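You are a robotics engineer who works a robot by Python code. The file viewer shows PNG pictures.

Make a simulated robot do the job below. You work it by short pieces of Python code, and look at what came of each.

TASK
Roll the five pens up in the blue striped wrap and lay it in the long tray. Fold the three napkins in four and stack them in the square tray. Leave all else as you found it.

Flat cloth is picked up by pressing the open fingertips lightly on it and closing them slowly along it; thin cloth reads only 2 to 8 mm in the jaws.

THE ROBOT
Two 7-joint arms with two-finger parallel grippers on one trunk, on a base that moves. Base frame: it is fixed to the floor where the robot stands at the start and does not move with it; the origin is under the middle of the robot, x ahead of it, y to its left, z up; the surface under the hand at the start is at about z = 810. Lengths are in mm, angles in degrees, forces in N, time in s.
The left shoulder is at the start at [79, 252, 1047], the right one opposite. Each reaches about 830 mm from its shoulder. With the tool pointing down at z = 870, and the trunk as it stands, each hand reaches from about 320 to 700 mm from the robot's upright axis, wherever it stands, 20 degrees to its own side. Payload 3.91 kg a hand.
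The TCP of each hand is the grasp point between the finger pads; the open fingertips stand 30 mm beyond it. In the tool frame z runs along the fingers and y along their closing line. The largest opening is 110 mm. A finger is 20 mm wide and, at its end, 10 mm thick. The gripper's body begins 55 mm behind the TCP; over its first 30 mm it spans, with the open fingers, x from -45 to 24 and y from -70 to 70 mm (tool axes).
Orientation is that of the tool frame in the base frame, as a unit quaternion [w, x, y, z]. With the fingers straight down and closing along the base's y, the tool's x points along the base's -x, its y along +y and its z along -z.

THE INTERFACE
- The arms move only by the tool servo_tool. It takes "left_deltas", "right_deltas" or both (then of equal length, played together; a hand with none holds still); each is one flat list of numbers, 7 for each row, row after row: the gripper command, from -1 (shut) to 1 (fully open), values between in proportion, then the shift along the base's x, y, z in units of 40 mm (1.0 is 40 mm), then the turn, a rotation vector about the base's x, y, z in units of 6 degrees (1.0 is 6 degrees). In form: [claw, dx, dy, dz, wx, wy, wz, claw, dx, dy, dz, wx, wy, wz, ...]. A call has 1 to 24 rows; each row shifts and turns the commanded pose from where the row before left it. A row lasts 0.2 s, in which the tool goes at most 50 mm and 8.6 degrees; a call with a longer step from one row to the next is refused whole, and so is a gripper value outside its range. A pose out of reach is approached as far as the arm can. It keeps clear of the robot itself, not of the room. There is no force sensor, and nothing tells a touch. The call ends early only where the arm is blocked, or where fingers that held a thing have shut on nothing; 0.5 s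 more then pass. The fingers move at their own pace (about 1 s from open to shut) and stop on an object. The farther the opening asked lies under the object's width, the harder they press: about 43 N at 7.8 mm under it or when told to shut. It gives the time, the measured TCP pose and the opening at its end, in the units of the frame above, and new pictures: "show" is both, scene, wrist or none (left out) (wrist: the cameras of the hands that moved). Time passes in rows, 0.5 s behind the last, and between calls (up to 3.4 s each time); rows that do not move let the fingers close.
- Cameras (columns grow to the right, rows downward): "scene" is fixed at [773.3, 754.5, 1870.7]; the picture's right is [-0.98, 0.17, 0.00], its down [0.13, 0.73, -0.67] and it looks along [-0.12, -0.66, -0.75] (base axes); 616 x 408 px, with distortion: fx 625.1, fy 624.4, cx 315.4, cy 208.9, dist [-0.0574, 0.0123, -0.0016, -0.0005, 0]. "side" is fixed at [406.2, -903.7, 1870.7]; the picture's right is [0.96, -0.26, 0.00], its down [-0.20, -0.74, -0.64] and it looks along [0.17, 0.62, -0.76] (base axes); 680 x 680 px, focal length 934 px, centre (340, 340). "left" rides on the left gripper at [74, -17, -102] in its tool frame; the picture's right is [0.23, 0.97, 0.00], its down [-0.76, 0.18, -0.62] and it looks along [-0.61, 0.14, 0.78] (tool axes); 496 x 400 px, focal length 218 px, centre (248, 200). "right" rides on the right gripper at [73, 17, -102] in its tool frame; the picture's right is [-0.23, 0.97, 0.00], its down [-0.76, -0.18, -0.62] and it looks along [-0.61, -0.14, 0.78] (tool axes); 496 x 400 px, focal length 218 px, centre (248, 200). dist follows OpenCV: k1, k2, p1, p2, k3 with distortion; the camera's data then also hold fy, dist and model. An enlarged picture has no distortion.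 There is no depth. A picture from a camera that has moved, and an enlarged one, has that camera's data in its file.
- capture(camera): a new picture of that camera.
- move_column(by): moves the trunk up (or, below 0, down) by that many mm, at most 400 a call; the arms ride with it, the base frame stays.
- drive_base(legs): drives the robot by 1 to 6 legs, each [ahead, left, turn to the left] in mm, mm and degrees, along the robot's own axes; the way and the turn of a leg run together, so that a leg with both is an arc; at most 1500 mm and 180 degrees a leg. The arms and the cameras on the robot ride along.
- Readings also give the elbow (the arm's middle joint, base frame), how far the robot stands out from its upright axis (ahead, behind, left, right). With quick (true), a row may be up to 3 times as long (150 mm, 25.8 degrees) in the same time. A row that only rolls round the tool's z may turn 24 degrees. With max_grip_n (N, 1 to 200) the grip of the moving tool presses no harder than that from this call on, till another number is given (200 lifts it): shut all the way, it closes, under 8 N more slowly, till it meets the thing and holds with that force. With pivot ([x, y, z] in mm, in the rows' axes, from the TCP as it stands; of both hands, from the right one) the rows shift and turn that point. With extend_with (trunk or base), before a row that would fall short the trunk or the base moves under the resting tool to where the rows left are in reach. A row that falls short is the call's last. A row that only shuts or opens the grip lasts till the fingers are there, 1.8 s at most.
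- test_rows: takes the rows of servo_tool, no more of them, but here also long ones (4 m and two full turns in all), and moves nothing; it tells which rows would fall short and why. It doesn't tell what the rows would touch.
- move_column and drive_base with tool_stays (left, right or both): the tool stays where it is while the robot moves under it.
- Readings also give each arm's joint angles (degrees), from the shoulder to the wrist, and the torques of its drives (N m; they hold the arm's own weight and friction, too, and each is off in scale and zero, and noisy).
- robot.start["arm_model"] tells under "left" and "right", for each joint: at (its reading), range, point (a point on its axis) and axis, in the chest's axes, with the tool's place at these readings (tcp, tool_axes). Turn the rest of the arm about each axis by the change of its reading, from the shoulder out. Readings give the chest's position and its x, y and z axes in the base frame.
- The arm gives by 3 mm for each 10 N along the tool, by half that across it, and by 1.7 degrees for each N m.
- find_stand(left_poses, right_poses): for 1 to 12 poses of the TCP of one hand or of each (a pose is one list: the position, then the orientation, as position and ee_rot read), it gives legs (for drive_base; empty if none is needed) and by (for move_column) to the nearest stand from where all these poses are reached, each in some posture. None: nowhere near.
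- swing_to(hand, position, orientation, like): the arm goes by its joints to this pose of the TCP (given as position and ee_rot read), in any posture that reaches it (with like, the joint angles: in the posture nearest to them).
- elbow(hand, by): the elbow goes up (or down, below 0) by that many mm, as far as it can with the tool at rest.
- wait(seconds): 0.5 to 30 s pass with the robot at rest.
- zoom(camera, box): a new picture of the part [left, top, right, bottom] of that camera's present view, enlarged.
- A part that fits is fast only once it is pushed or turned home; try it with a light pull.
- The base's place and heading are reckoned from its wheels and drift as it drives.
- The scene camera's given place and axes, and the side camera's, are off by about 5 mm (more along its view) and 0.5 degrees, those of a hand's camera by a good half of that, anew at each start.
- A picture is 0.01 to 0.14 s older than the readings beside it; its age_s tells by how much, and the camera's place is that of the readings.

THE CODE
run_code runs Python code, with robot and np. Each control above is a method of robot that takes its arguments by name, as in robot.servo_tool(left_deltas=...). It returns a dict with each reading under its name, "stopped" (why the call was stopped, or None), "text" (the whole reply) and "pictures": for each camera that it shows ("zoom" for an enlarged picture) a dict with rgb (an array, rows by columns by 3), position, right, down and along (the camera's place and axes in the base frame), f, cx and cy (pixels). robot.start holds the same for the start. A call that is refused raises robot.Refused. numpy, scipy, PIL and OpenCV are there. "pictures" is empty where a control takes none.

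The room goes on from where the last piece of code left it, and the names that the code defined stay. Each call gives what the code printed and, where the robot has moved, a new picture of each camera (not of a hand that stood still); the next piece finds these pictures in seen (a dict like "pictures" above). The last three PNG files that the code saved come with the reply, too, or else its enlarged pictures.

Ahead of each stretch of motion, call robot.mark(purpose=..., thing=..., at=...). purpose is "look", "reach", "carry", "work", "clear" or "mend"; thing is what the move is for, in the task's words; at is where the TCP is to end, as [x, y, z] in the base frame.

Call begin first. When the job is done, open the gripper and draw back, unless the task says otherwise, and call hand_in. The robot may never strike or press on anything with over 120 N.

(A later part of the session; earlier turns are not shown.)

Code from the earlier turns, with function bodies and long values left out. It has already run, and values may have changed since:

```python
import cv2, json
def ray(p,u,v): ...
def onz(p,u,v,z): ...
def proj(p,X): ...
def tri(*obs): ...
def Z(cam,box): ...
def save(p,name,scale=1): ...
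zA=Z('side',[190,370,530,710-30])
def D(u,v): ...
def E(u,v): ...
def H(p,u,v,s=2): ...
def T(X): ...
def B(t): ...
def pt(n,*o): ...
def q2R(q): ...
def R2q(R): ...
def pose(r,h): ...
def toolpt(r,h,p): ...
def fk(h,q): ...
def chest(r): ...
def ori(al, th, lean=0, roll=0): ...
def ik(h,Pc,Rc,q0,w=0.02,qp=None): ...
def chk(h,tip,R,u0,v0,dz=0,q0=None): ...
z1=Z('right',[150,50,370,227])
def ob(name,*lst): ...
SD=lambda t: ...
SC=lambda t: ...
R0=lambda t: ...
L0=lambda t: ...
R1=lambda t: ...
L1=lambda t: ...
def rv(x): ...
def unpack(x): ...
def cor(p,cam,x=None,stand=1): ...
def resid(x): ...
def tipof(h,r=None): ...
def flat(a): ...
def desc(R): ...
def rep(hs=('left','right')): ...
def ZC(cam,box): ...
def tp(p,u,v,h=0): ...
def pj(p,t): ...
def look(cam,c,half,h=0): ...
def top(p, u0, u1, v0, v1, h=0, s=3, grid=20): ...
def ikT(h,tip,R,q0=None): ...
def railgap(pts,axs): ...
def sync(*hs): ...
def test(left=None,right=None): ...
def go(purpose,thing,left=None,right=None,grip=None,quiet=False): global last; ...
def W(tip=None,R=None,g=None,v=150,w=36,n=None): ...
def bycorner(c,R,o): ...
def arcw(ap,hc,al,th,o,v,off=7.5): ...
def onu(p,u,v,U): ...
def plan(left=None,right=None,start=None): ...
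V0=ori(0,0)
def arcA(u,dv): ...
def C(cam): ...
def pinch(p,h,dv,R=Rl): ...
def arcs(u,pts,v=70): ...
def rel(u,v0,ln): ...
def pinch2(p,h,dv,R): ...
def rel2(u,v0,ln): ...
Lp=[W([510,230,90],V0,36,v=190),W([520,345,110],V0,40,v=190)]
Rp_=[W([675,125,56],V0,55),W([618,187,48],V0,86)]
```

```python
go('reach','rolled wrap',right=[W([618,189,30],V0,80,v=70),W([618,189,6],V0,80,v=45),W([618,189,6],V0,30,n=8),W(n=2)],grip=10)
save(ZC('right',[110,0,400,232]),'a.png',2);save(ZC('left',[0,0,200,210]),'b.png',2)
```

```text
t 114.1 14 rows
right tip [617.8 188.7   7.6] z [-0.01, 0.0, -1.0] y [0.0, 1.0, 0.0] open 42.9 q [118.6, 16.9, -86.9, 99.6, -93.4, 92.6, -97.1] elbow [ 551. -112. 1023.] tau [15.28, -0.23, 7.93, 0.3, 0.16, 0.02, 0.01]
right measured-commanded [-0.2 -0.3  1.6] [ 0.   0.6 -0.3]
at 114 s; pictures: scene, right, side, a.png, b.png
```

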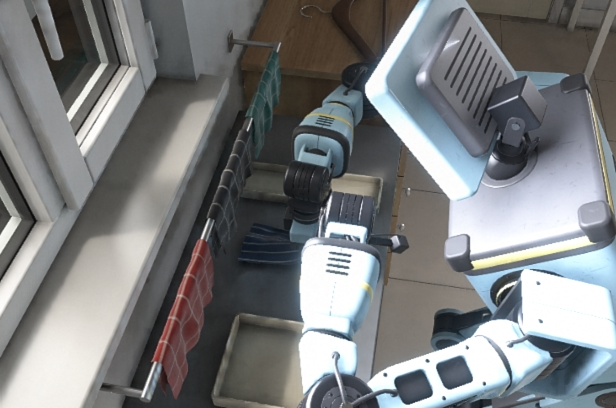

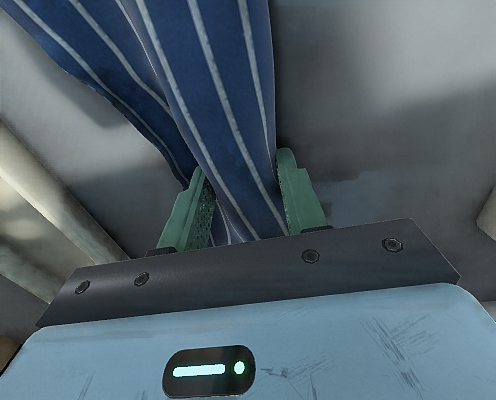

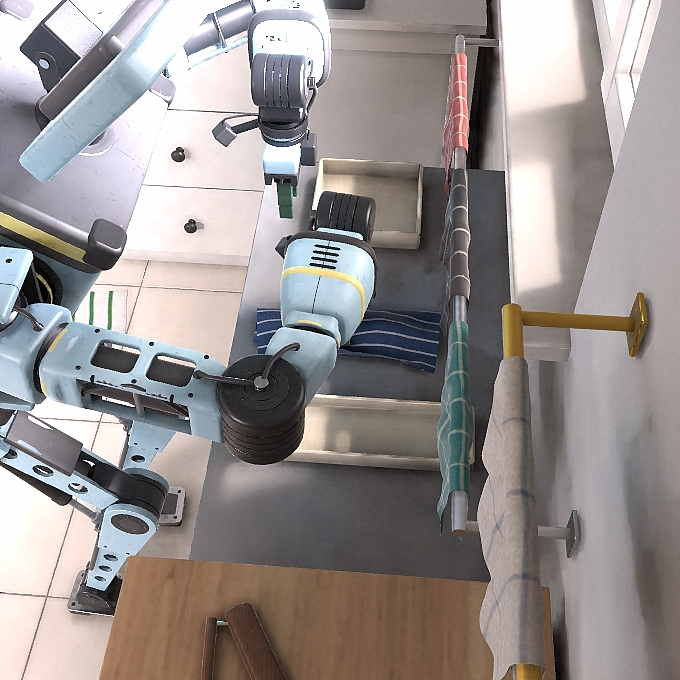

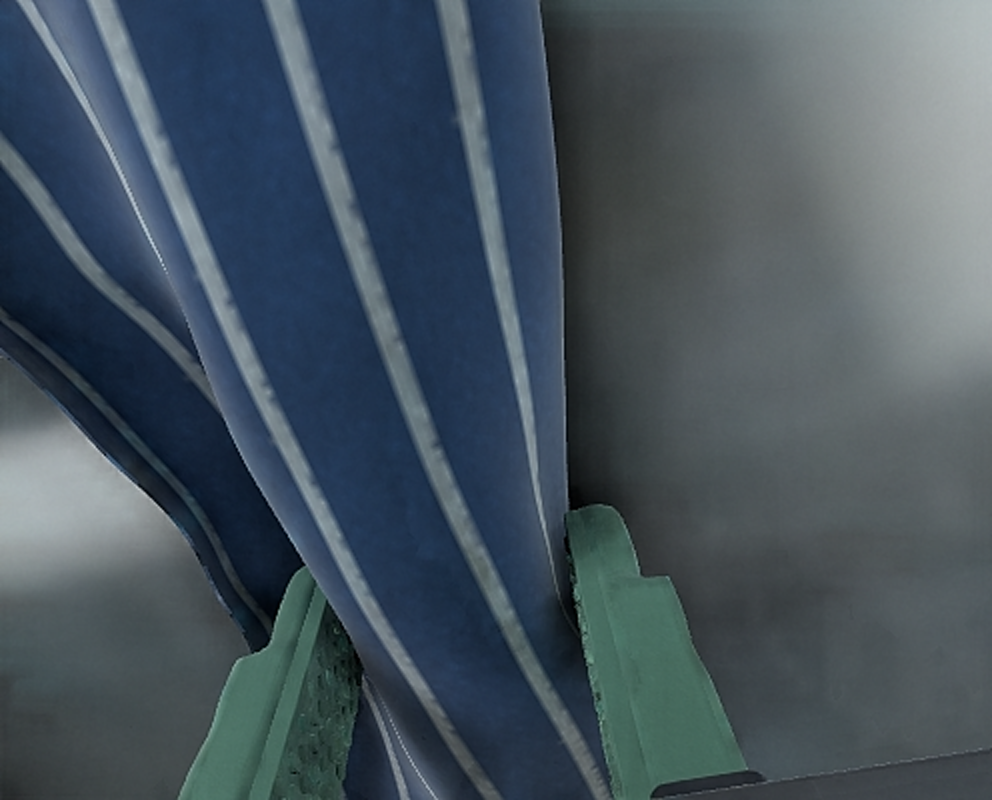

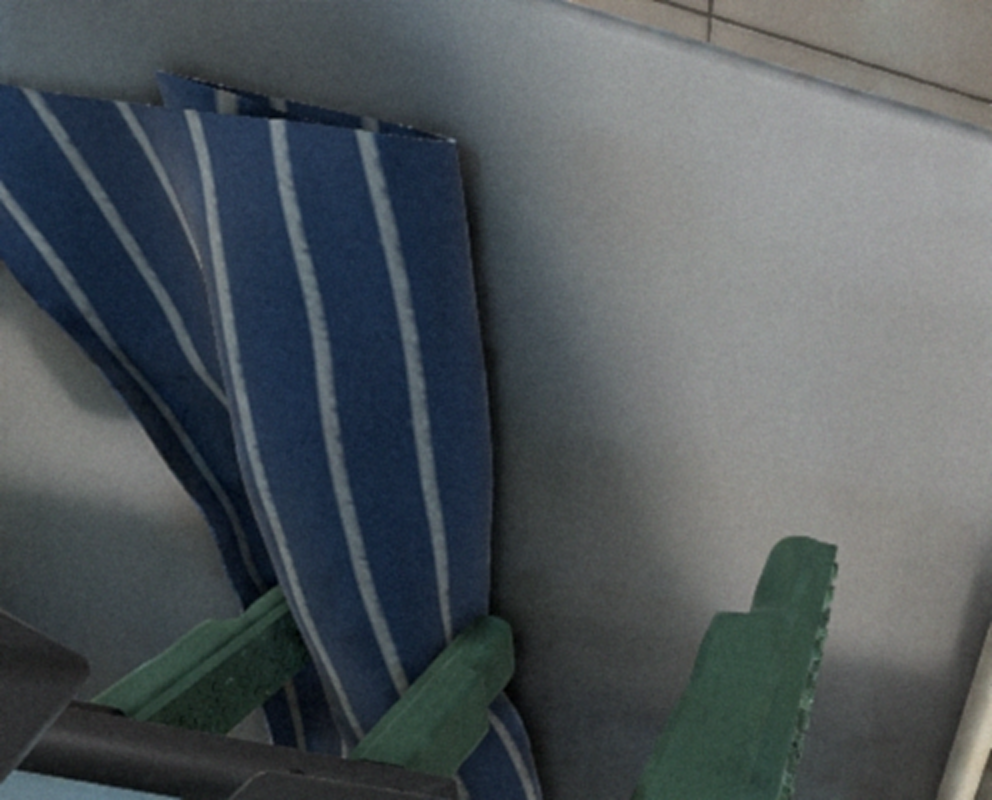

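```python
zAc=cor(zA,'side');z1c=cor(z1,'right')
for n,uv in [('far L',(566,131)),('far R',(568,240)),('near L',(102,100)),('near R',(82,212))]: print(n,tp(zAc,*uv,27))
for n,uv in [('inner NR',(418,195)),('inner NL',(729,121)),('inner L',(752,700)),('inner R',(527,690)),('outer L',(765,700)),('outer R',(514,690))]: print(n,tp(*H(z1c,*uv),27))
print('floor',[tp(*H(z1c,*uv),5) for uv in[(697,130),(712,400)]])
go('carry','rolled wrap',right=[W([618,189,30],V0,v=50),W([622,184,60],V0,v=70)])
save(ZC('right',[60,0,400,272]),'a.png',2);save(ZC('left',[0,0,200,210]),'b.png',2);save(look('side',[620,200],160,30),'c.png')
```

```text
far L [804.8  51.3  27. ]
far R [805.3 -36.4  27. ]
near L [485.   52.9  27. ]
near R [485.6 -39.6  27. ]
inner NR [489.8 -35.8  27. ]
inner NL [490.9  50.   27. ]
inner L [697.7  48.7  27. ]
inner R [672.5 -37.1  27. ]
outer L [698.8  53.7  27. ]
outer R [671.4 -42.1  27. ]
floor [array([495.8,  45.6,   5. ]), array([579.2,  44.9,   5. ])]
t 115.5 5 rows
right tip [621.8 183.9  60.9] z [-0.01, -0.0, -1.0] y [0.0, 1.0, -0.0] open 42.9 q [123.0, 17.1, -83.0, 98.8, -88.4, 97.0, -97.9] elbow [ 551. -114. 1050.] tau [16.8, -0.58, 9.22, -0.2, 0.07, 0.03, 0.01]
right measured-commanded [-0.2 -0.1  0.9] [-0.   0.7 -0.3]
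at 116 s; pictures: scene, right, side, a.png, b.png, c.png
```

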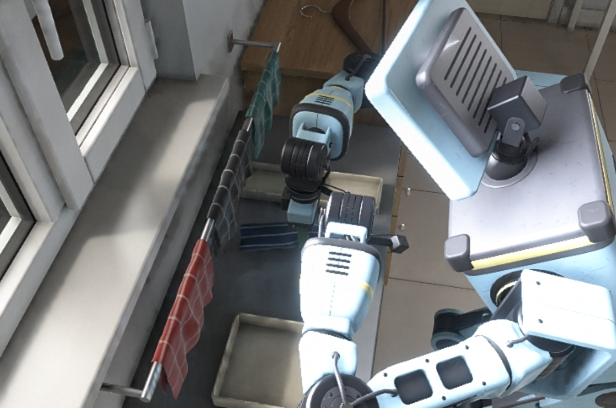

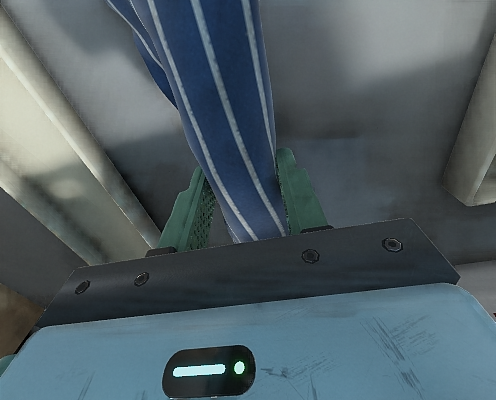

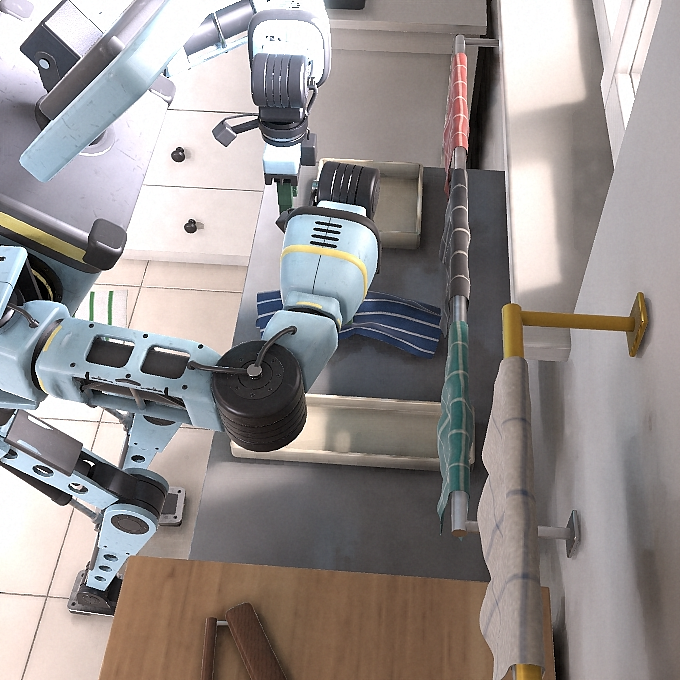

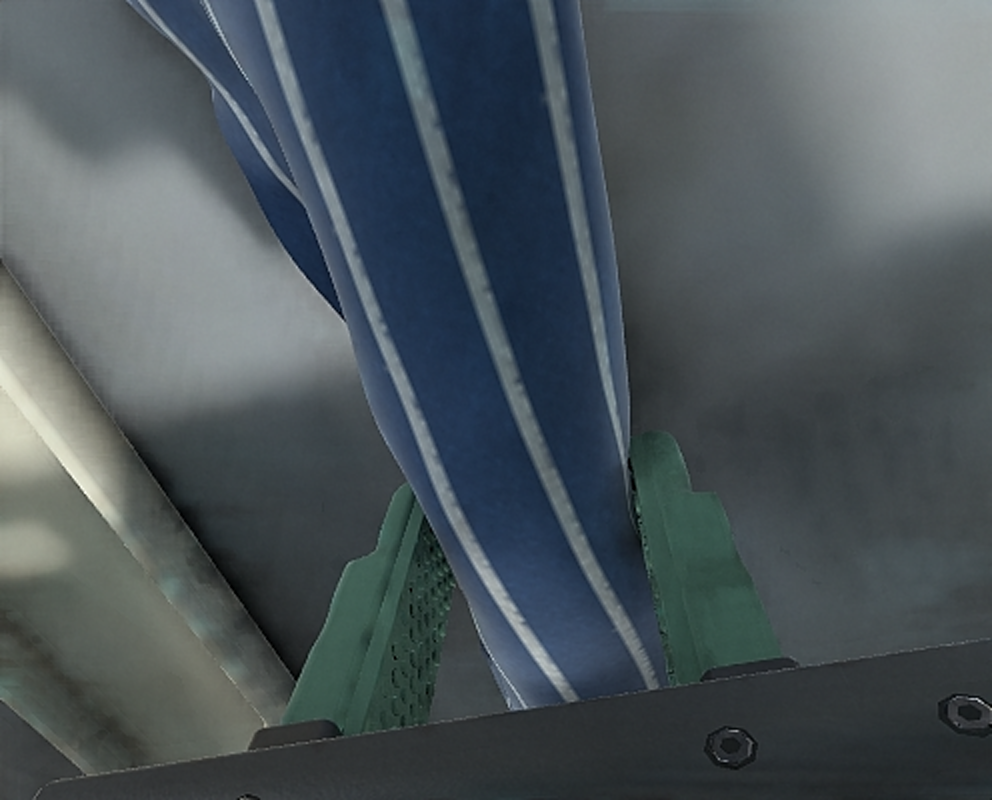

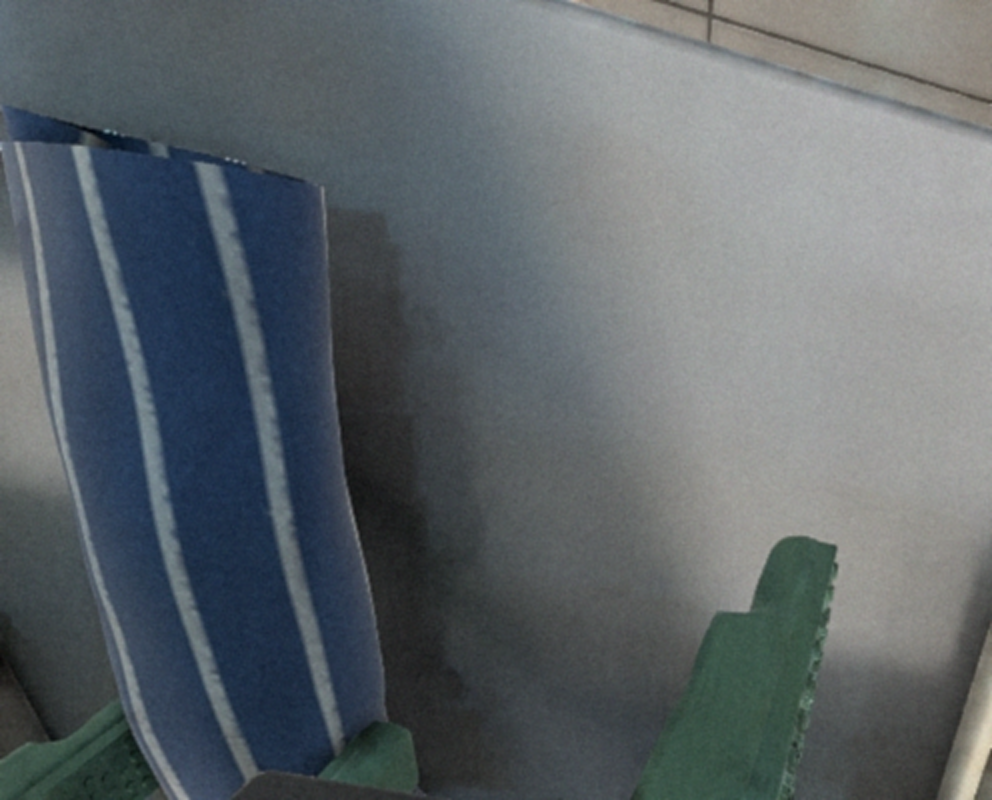

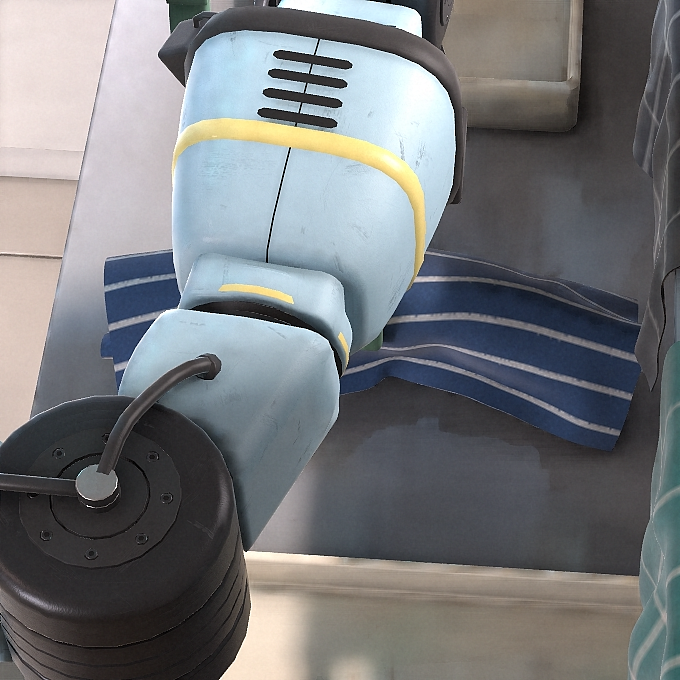

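```python
Rp_=[W([632,130,54],v=90),W([640,90,42],v=70),W([640,26,40],v=55)]
test(right=Rp_+[W([640,0,16])])
go('carry','rolled wrap',right=Rp_)
save(ZC('right',[60,0,400,272]),'a.png',2);save(look('scene',[640,20],170,30),'b.png',1.5);save(look('side',[640,20],170,30),'c.png')
```

```text
14 rows every row is in reach
t 118.7 12 rows
right tip [639.5  25.3  41.1] z [-0.01, 0.0, -1.0] y [0.01, 1.0, 0.0] open 42.9 q [119.9, 41.6, -82.7, 108.1, -89.8, 95.9, -113.3] elbow [ 492. -244. 1037.] tau [15.89, -0.45, 9.01, -0.3, 0.12, 0.1, 0.01]
right measured-commanded [-0.5 -0.7  1.1] [ 0.1  0.8 -0.4]
at 119 s; pictures: scene, right, side, a.png, b.png, c.png
```

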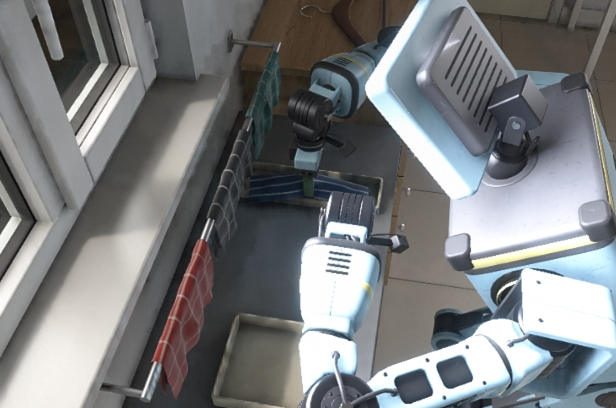

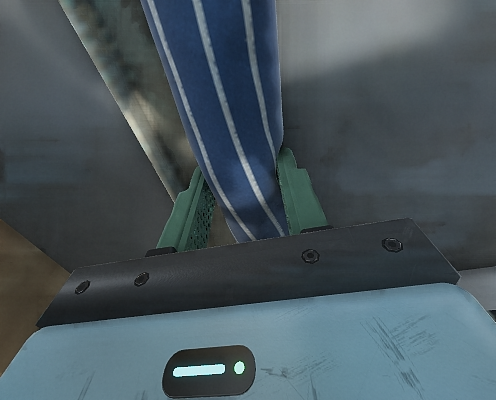

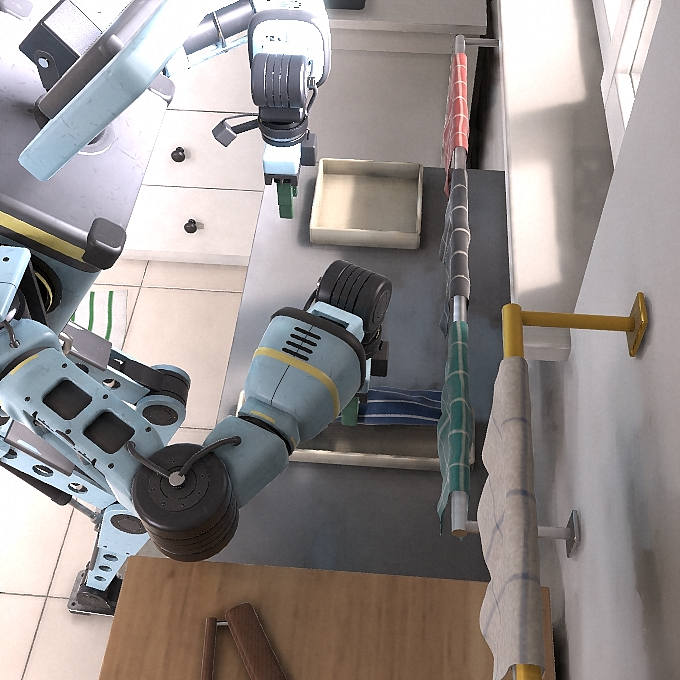

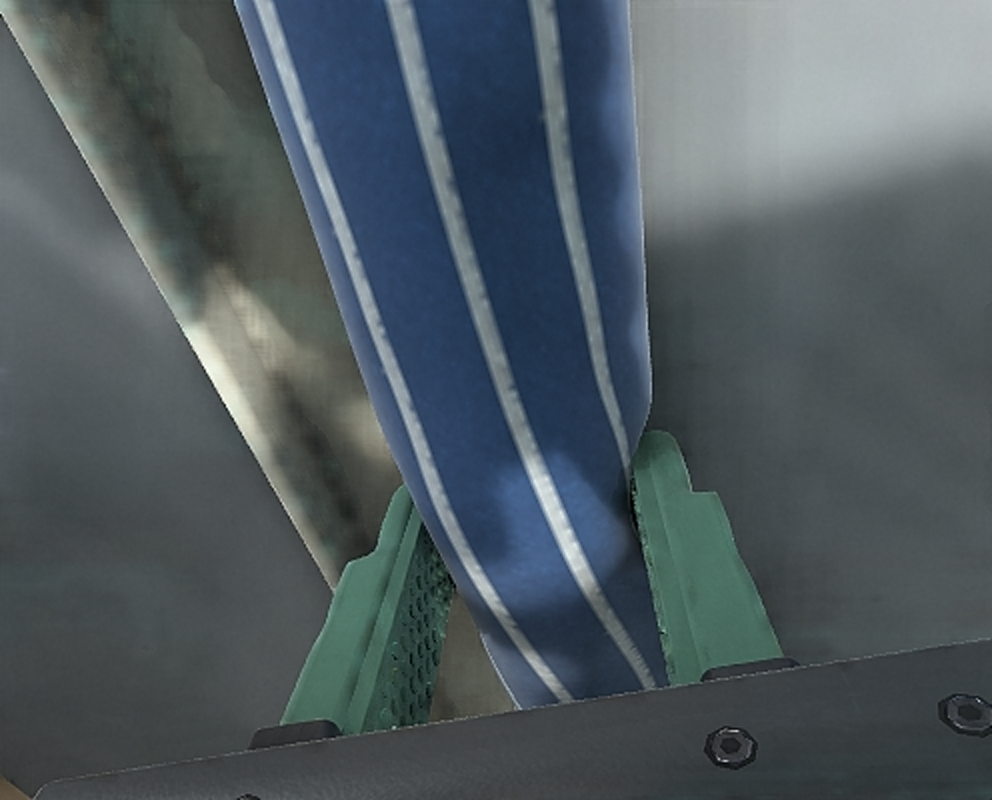

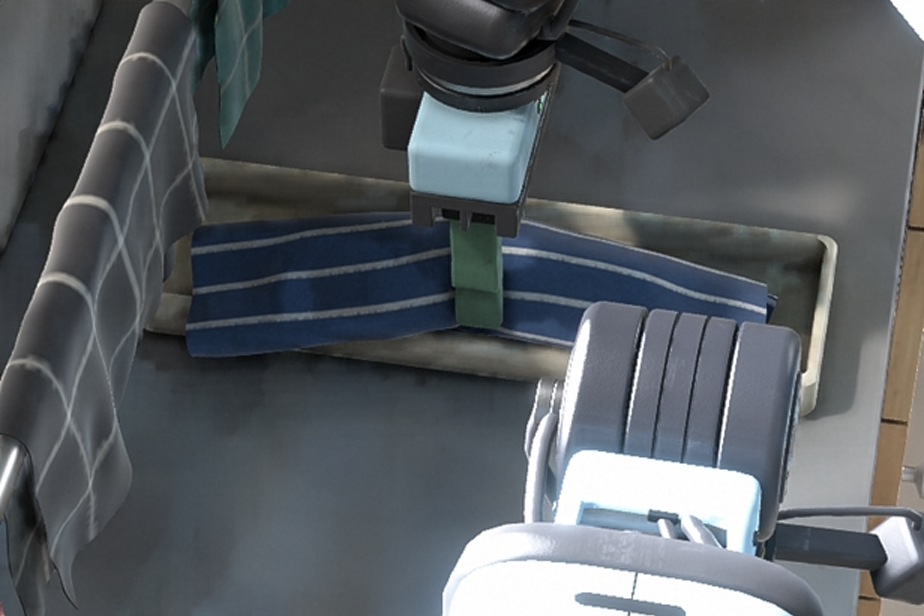

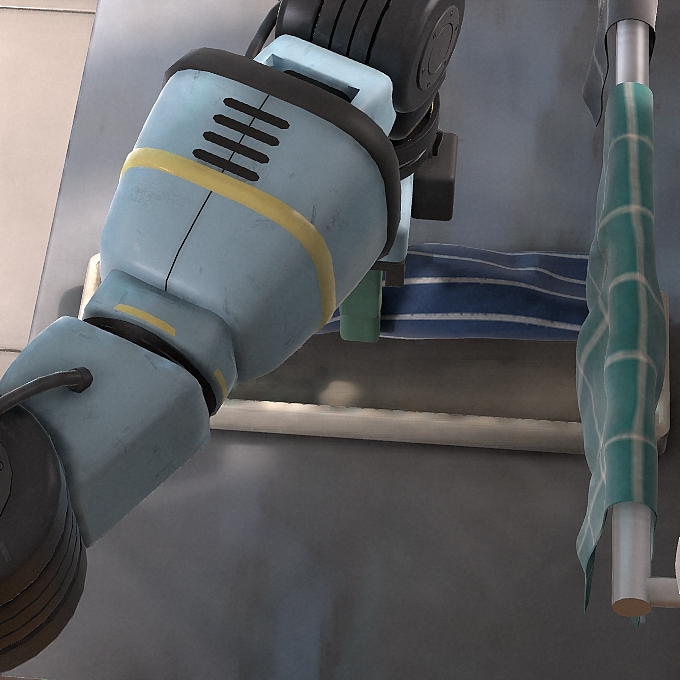

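```python
Rp_=[W([640,6,36],v=45),W([640,-2,27],v=40),W([640,-1,15.5],v=35)]
go('carry','rolled wrap',right=Rp_)
save(ZC('right',[60,0,400,272]),'a.png',2);save(look('scene',[640,20],170,30),'b.png',1.5);save(look('side',[640,20],170,30),'c.png')
```

```text
t 120.3 6 rows
right tip [639.6  -1.7  16.9] z [-0.0, 0.0, -1.0] y [0.0, 1.0, 0.0] open 42.9 q [117.2, 45.9, -83.4, 109.4, -92.7, 93.6, -116.5] elbow [ 476. -262. 1026.] tau [14.48, 0.43, 8.61, 0.22, -0.05, -0.04, 0.02]
right measured-commanded [-0.4 -0.7  1.4] [ 0.2  0.3 -0.3]
at 120 s; pictures: scene, right, side, a.png, b.png, c.png
```

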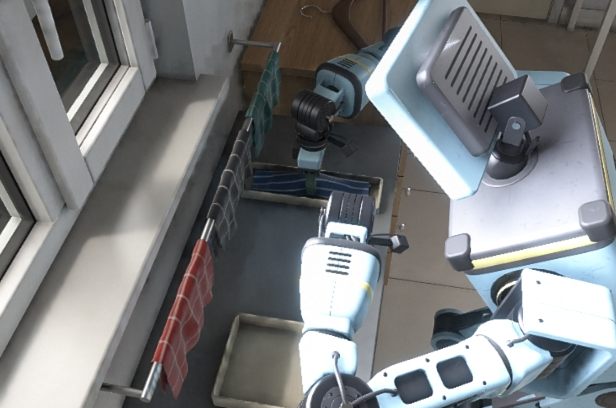

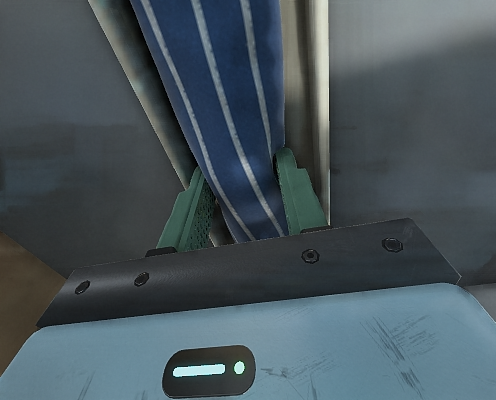

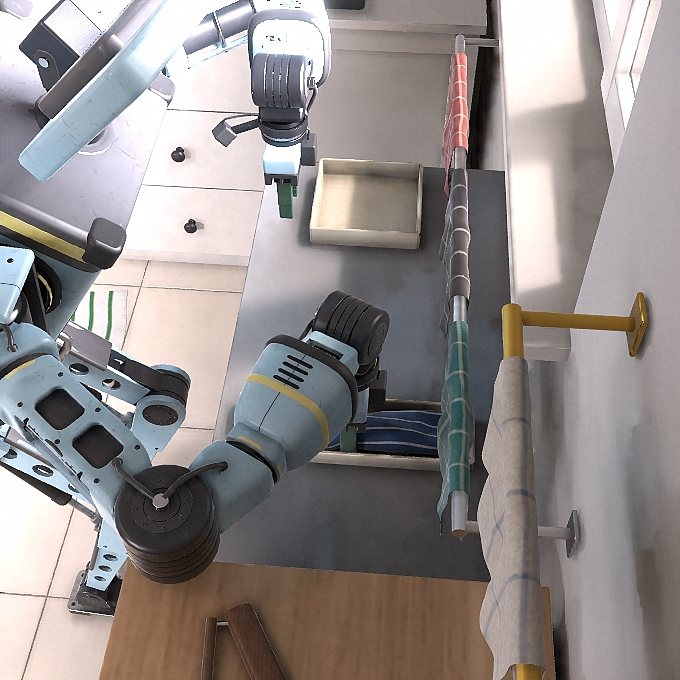

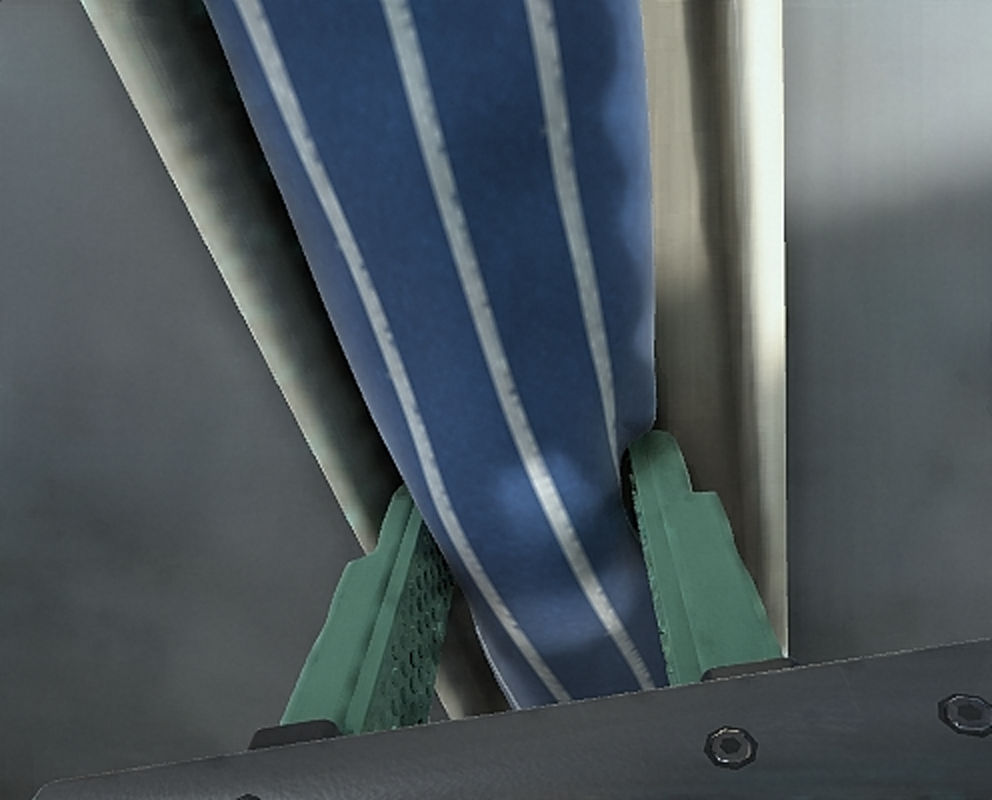

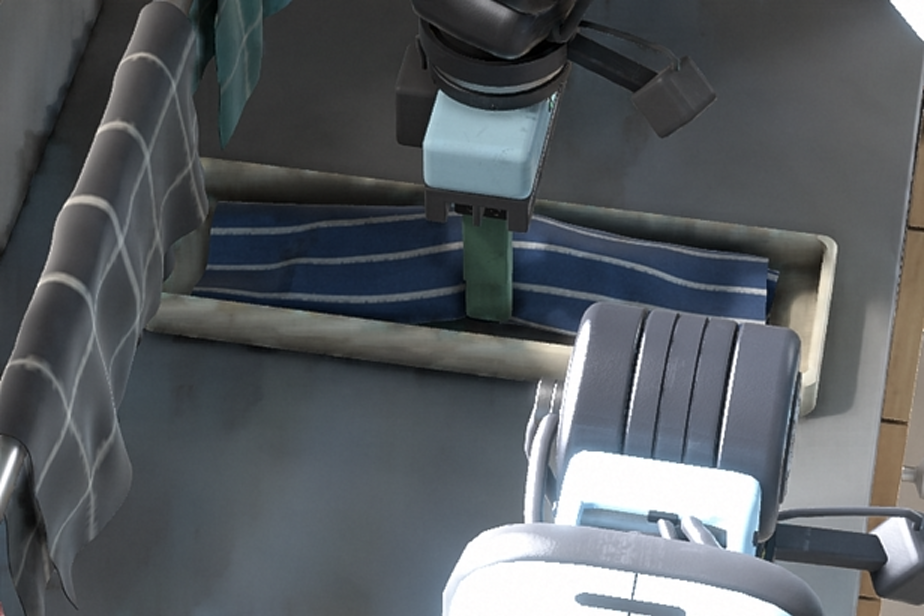

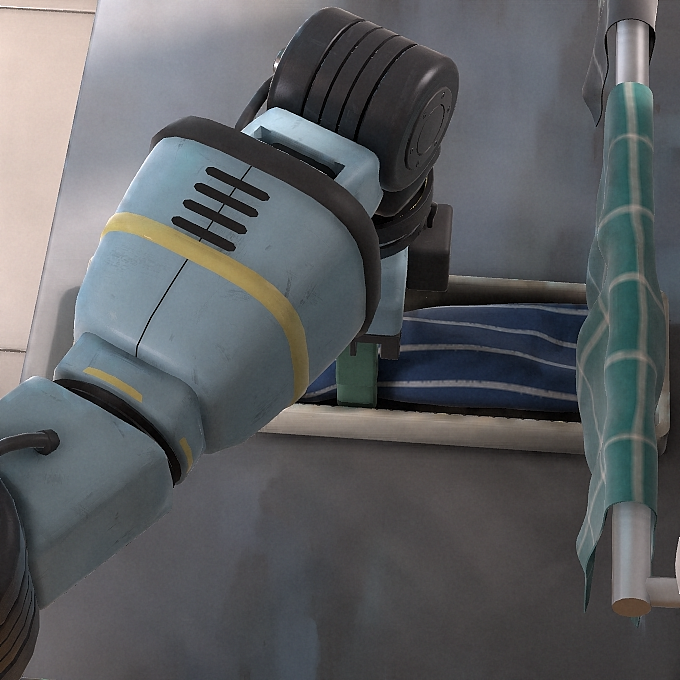

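```python
go('carry','rolled wrap',right=[W([640,0,14],v=20),W([640,2.5,14],None,52,n=3)],quiet=True)
go('clear','rolled wrap',right=[W([640,2.5,55],None,53,v=70),W([600,30,110],ori(10,25),50,v=120)])
save(C('right'),'a.png',2);save(look('scene',[640,10],170,20),'b.png',1.5);save(look('side',[640,10],170,20),'c.png')
```

```text
t 123.3 7 rows
right tip [599.3  29.5 111.3] z [0.41, 0.07, -0.91] y [-0.17, 0.99, -0.0] open 49.0 q [126.4, 51.2, -77.9, 135.4, -101.9, 92.0, -106.8] elbow [ 454. -285. 1065.] tau [12.21, -1.01, 7.7, -1.44, -0.24, -0.06, -0.02]
right measured-commanded [-0.7 -0.5  1.3] [-0.1  0.4 -0.1]
at 123 s; pictures: scene, right, side, a.png, b.png, c.png
```

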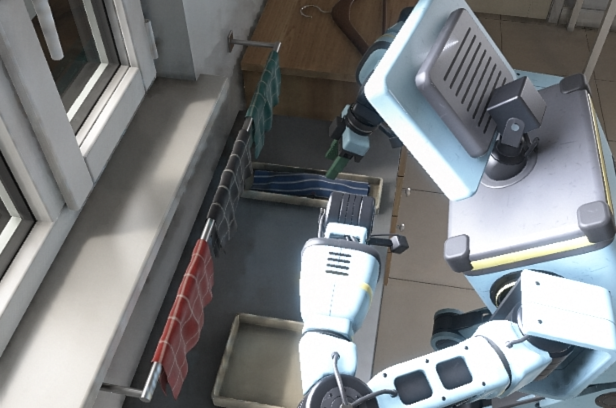

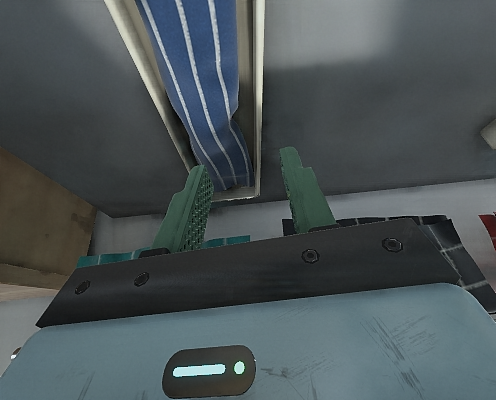

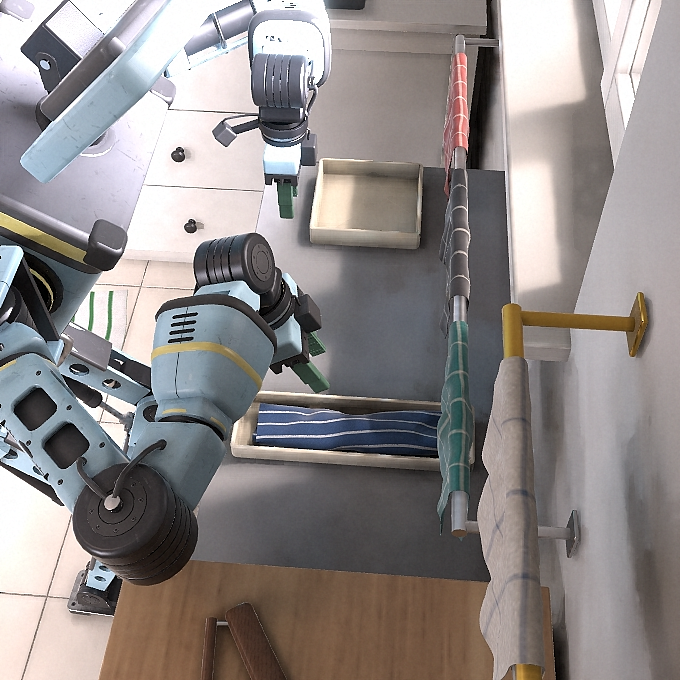

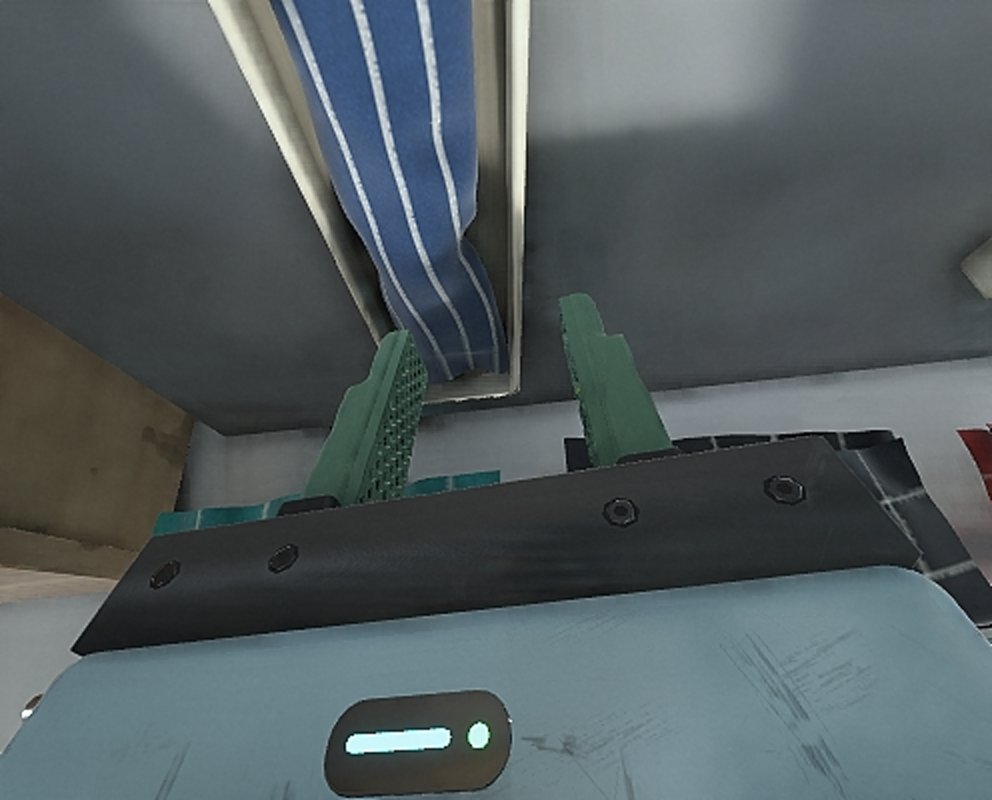

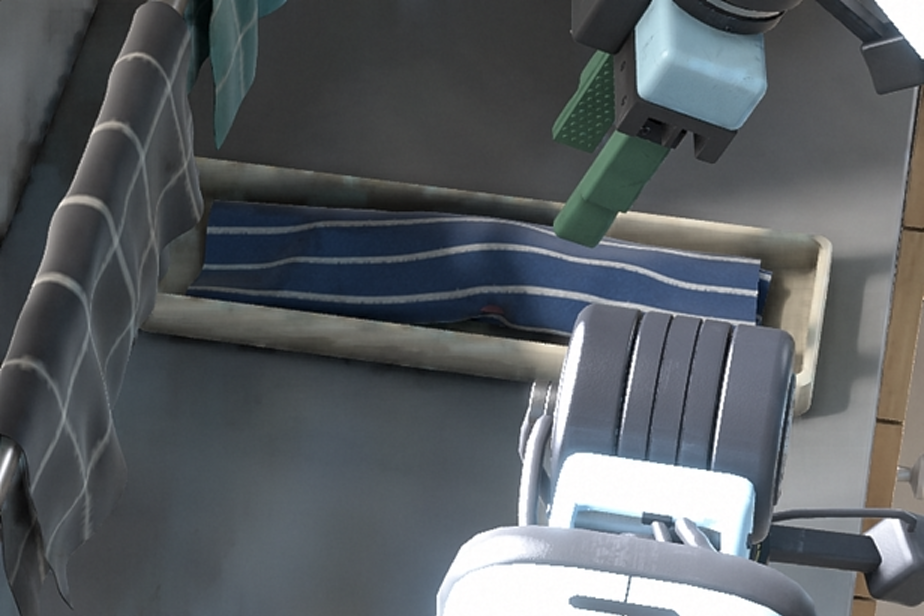

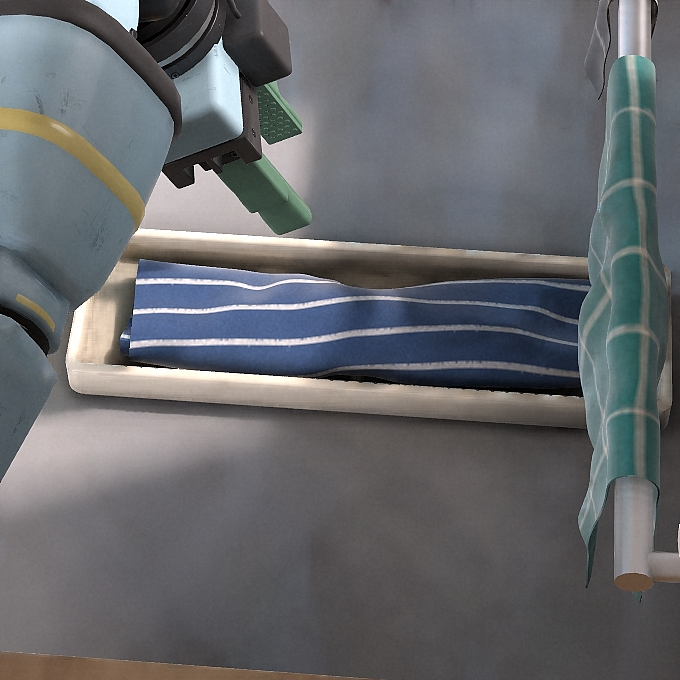

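```python
save(Z('scene',[270,160,360,220]),'a.png',1.6);save(Z('right',[170,60,290,160]),'b.png',2);save(Z('side',[220,380,340,480]),'c.png')
```

```text
at 123 s; pictures: a.png, b.png, c.png
```

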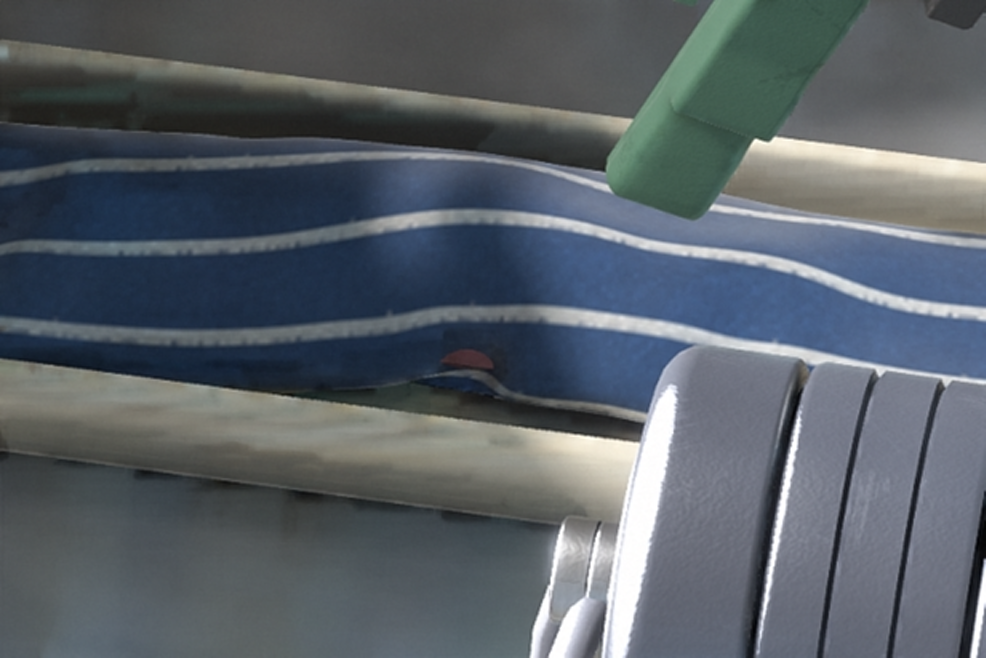

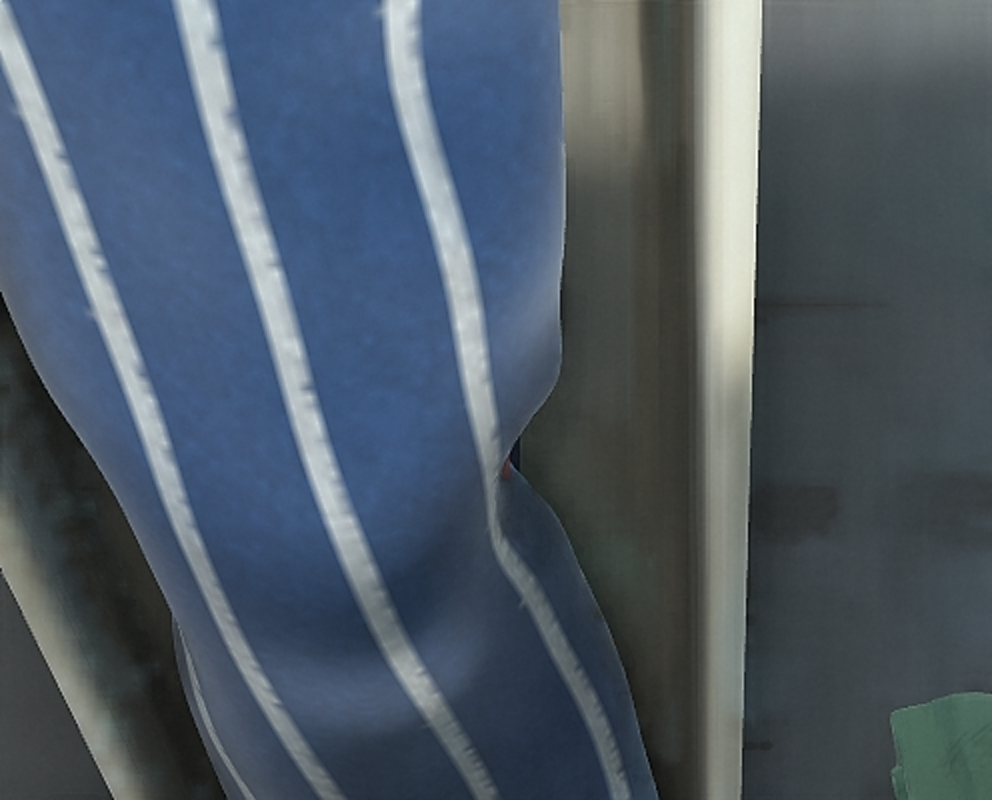

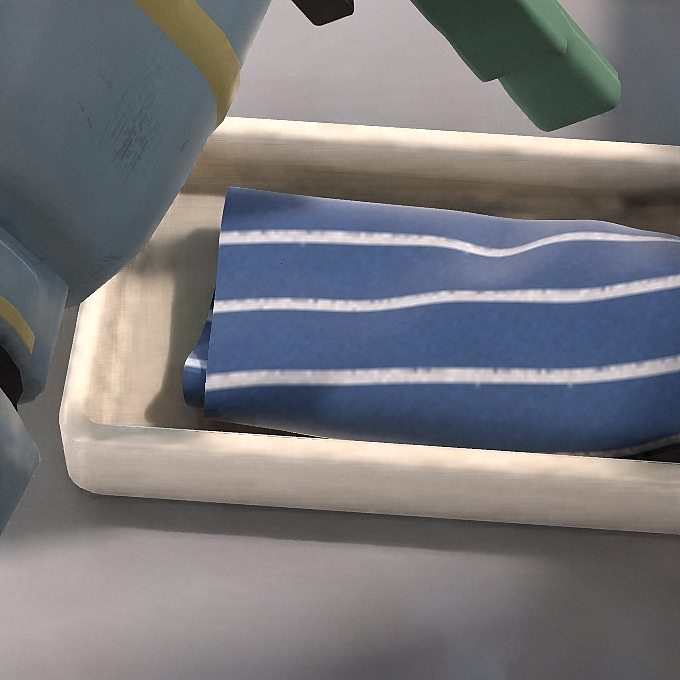

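```python
n1=ZC('right',[400,180,496,290]);n2=ZC('scene',[190,190,270,290]);n3=ZC('side',[420,250,500,350]);n4=ZC('right',[220,200,330,270]);n5=ZC('scene',[130,320,230,408]);n6=ZC('side',[420,140,500,220])
def br(p,s=1):
    im=np.clip((p['rgb']/255.)**0.7*255,0,255).astype(np.uint8);return cv2.resize(im,None,fx=s,fy=s,interpolation=cv2.INTER_CUBIC)
save(np.hstack([br(n1,2),br(n4,2)]),'a.png');save(np.vstack([br(n2,2),br(n5,2)]),'b.png');save(np.hstack([br(n3),br(n6)]),'c.png')
```

```text
at 123 s; pictures: a.png, b.png, c.png
```

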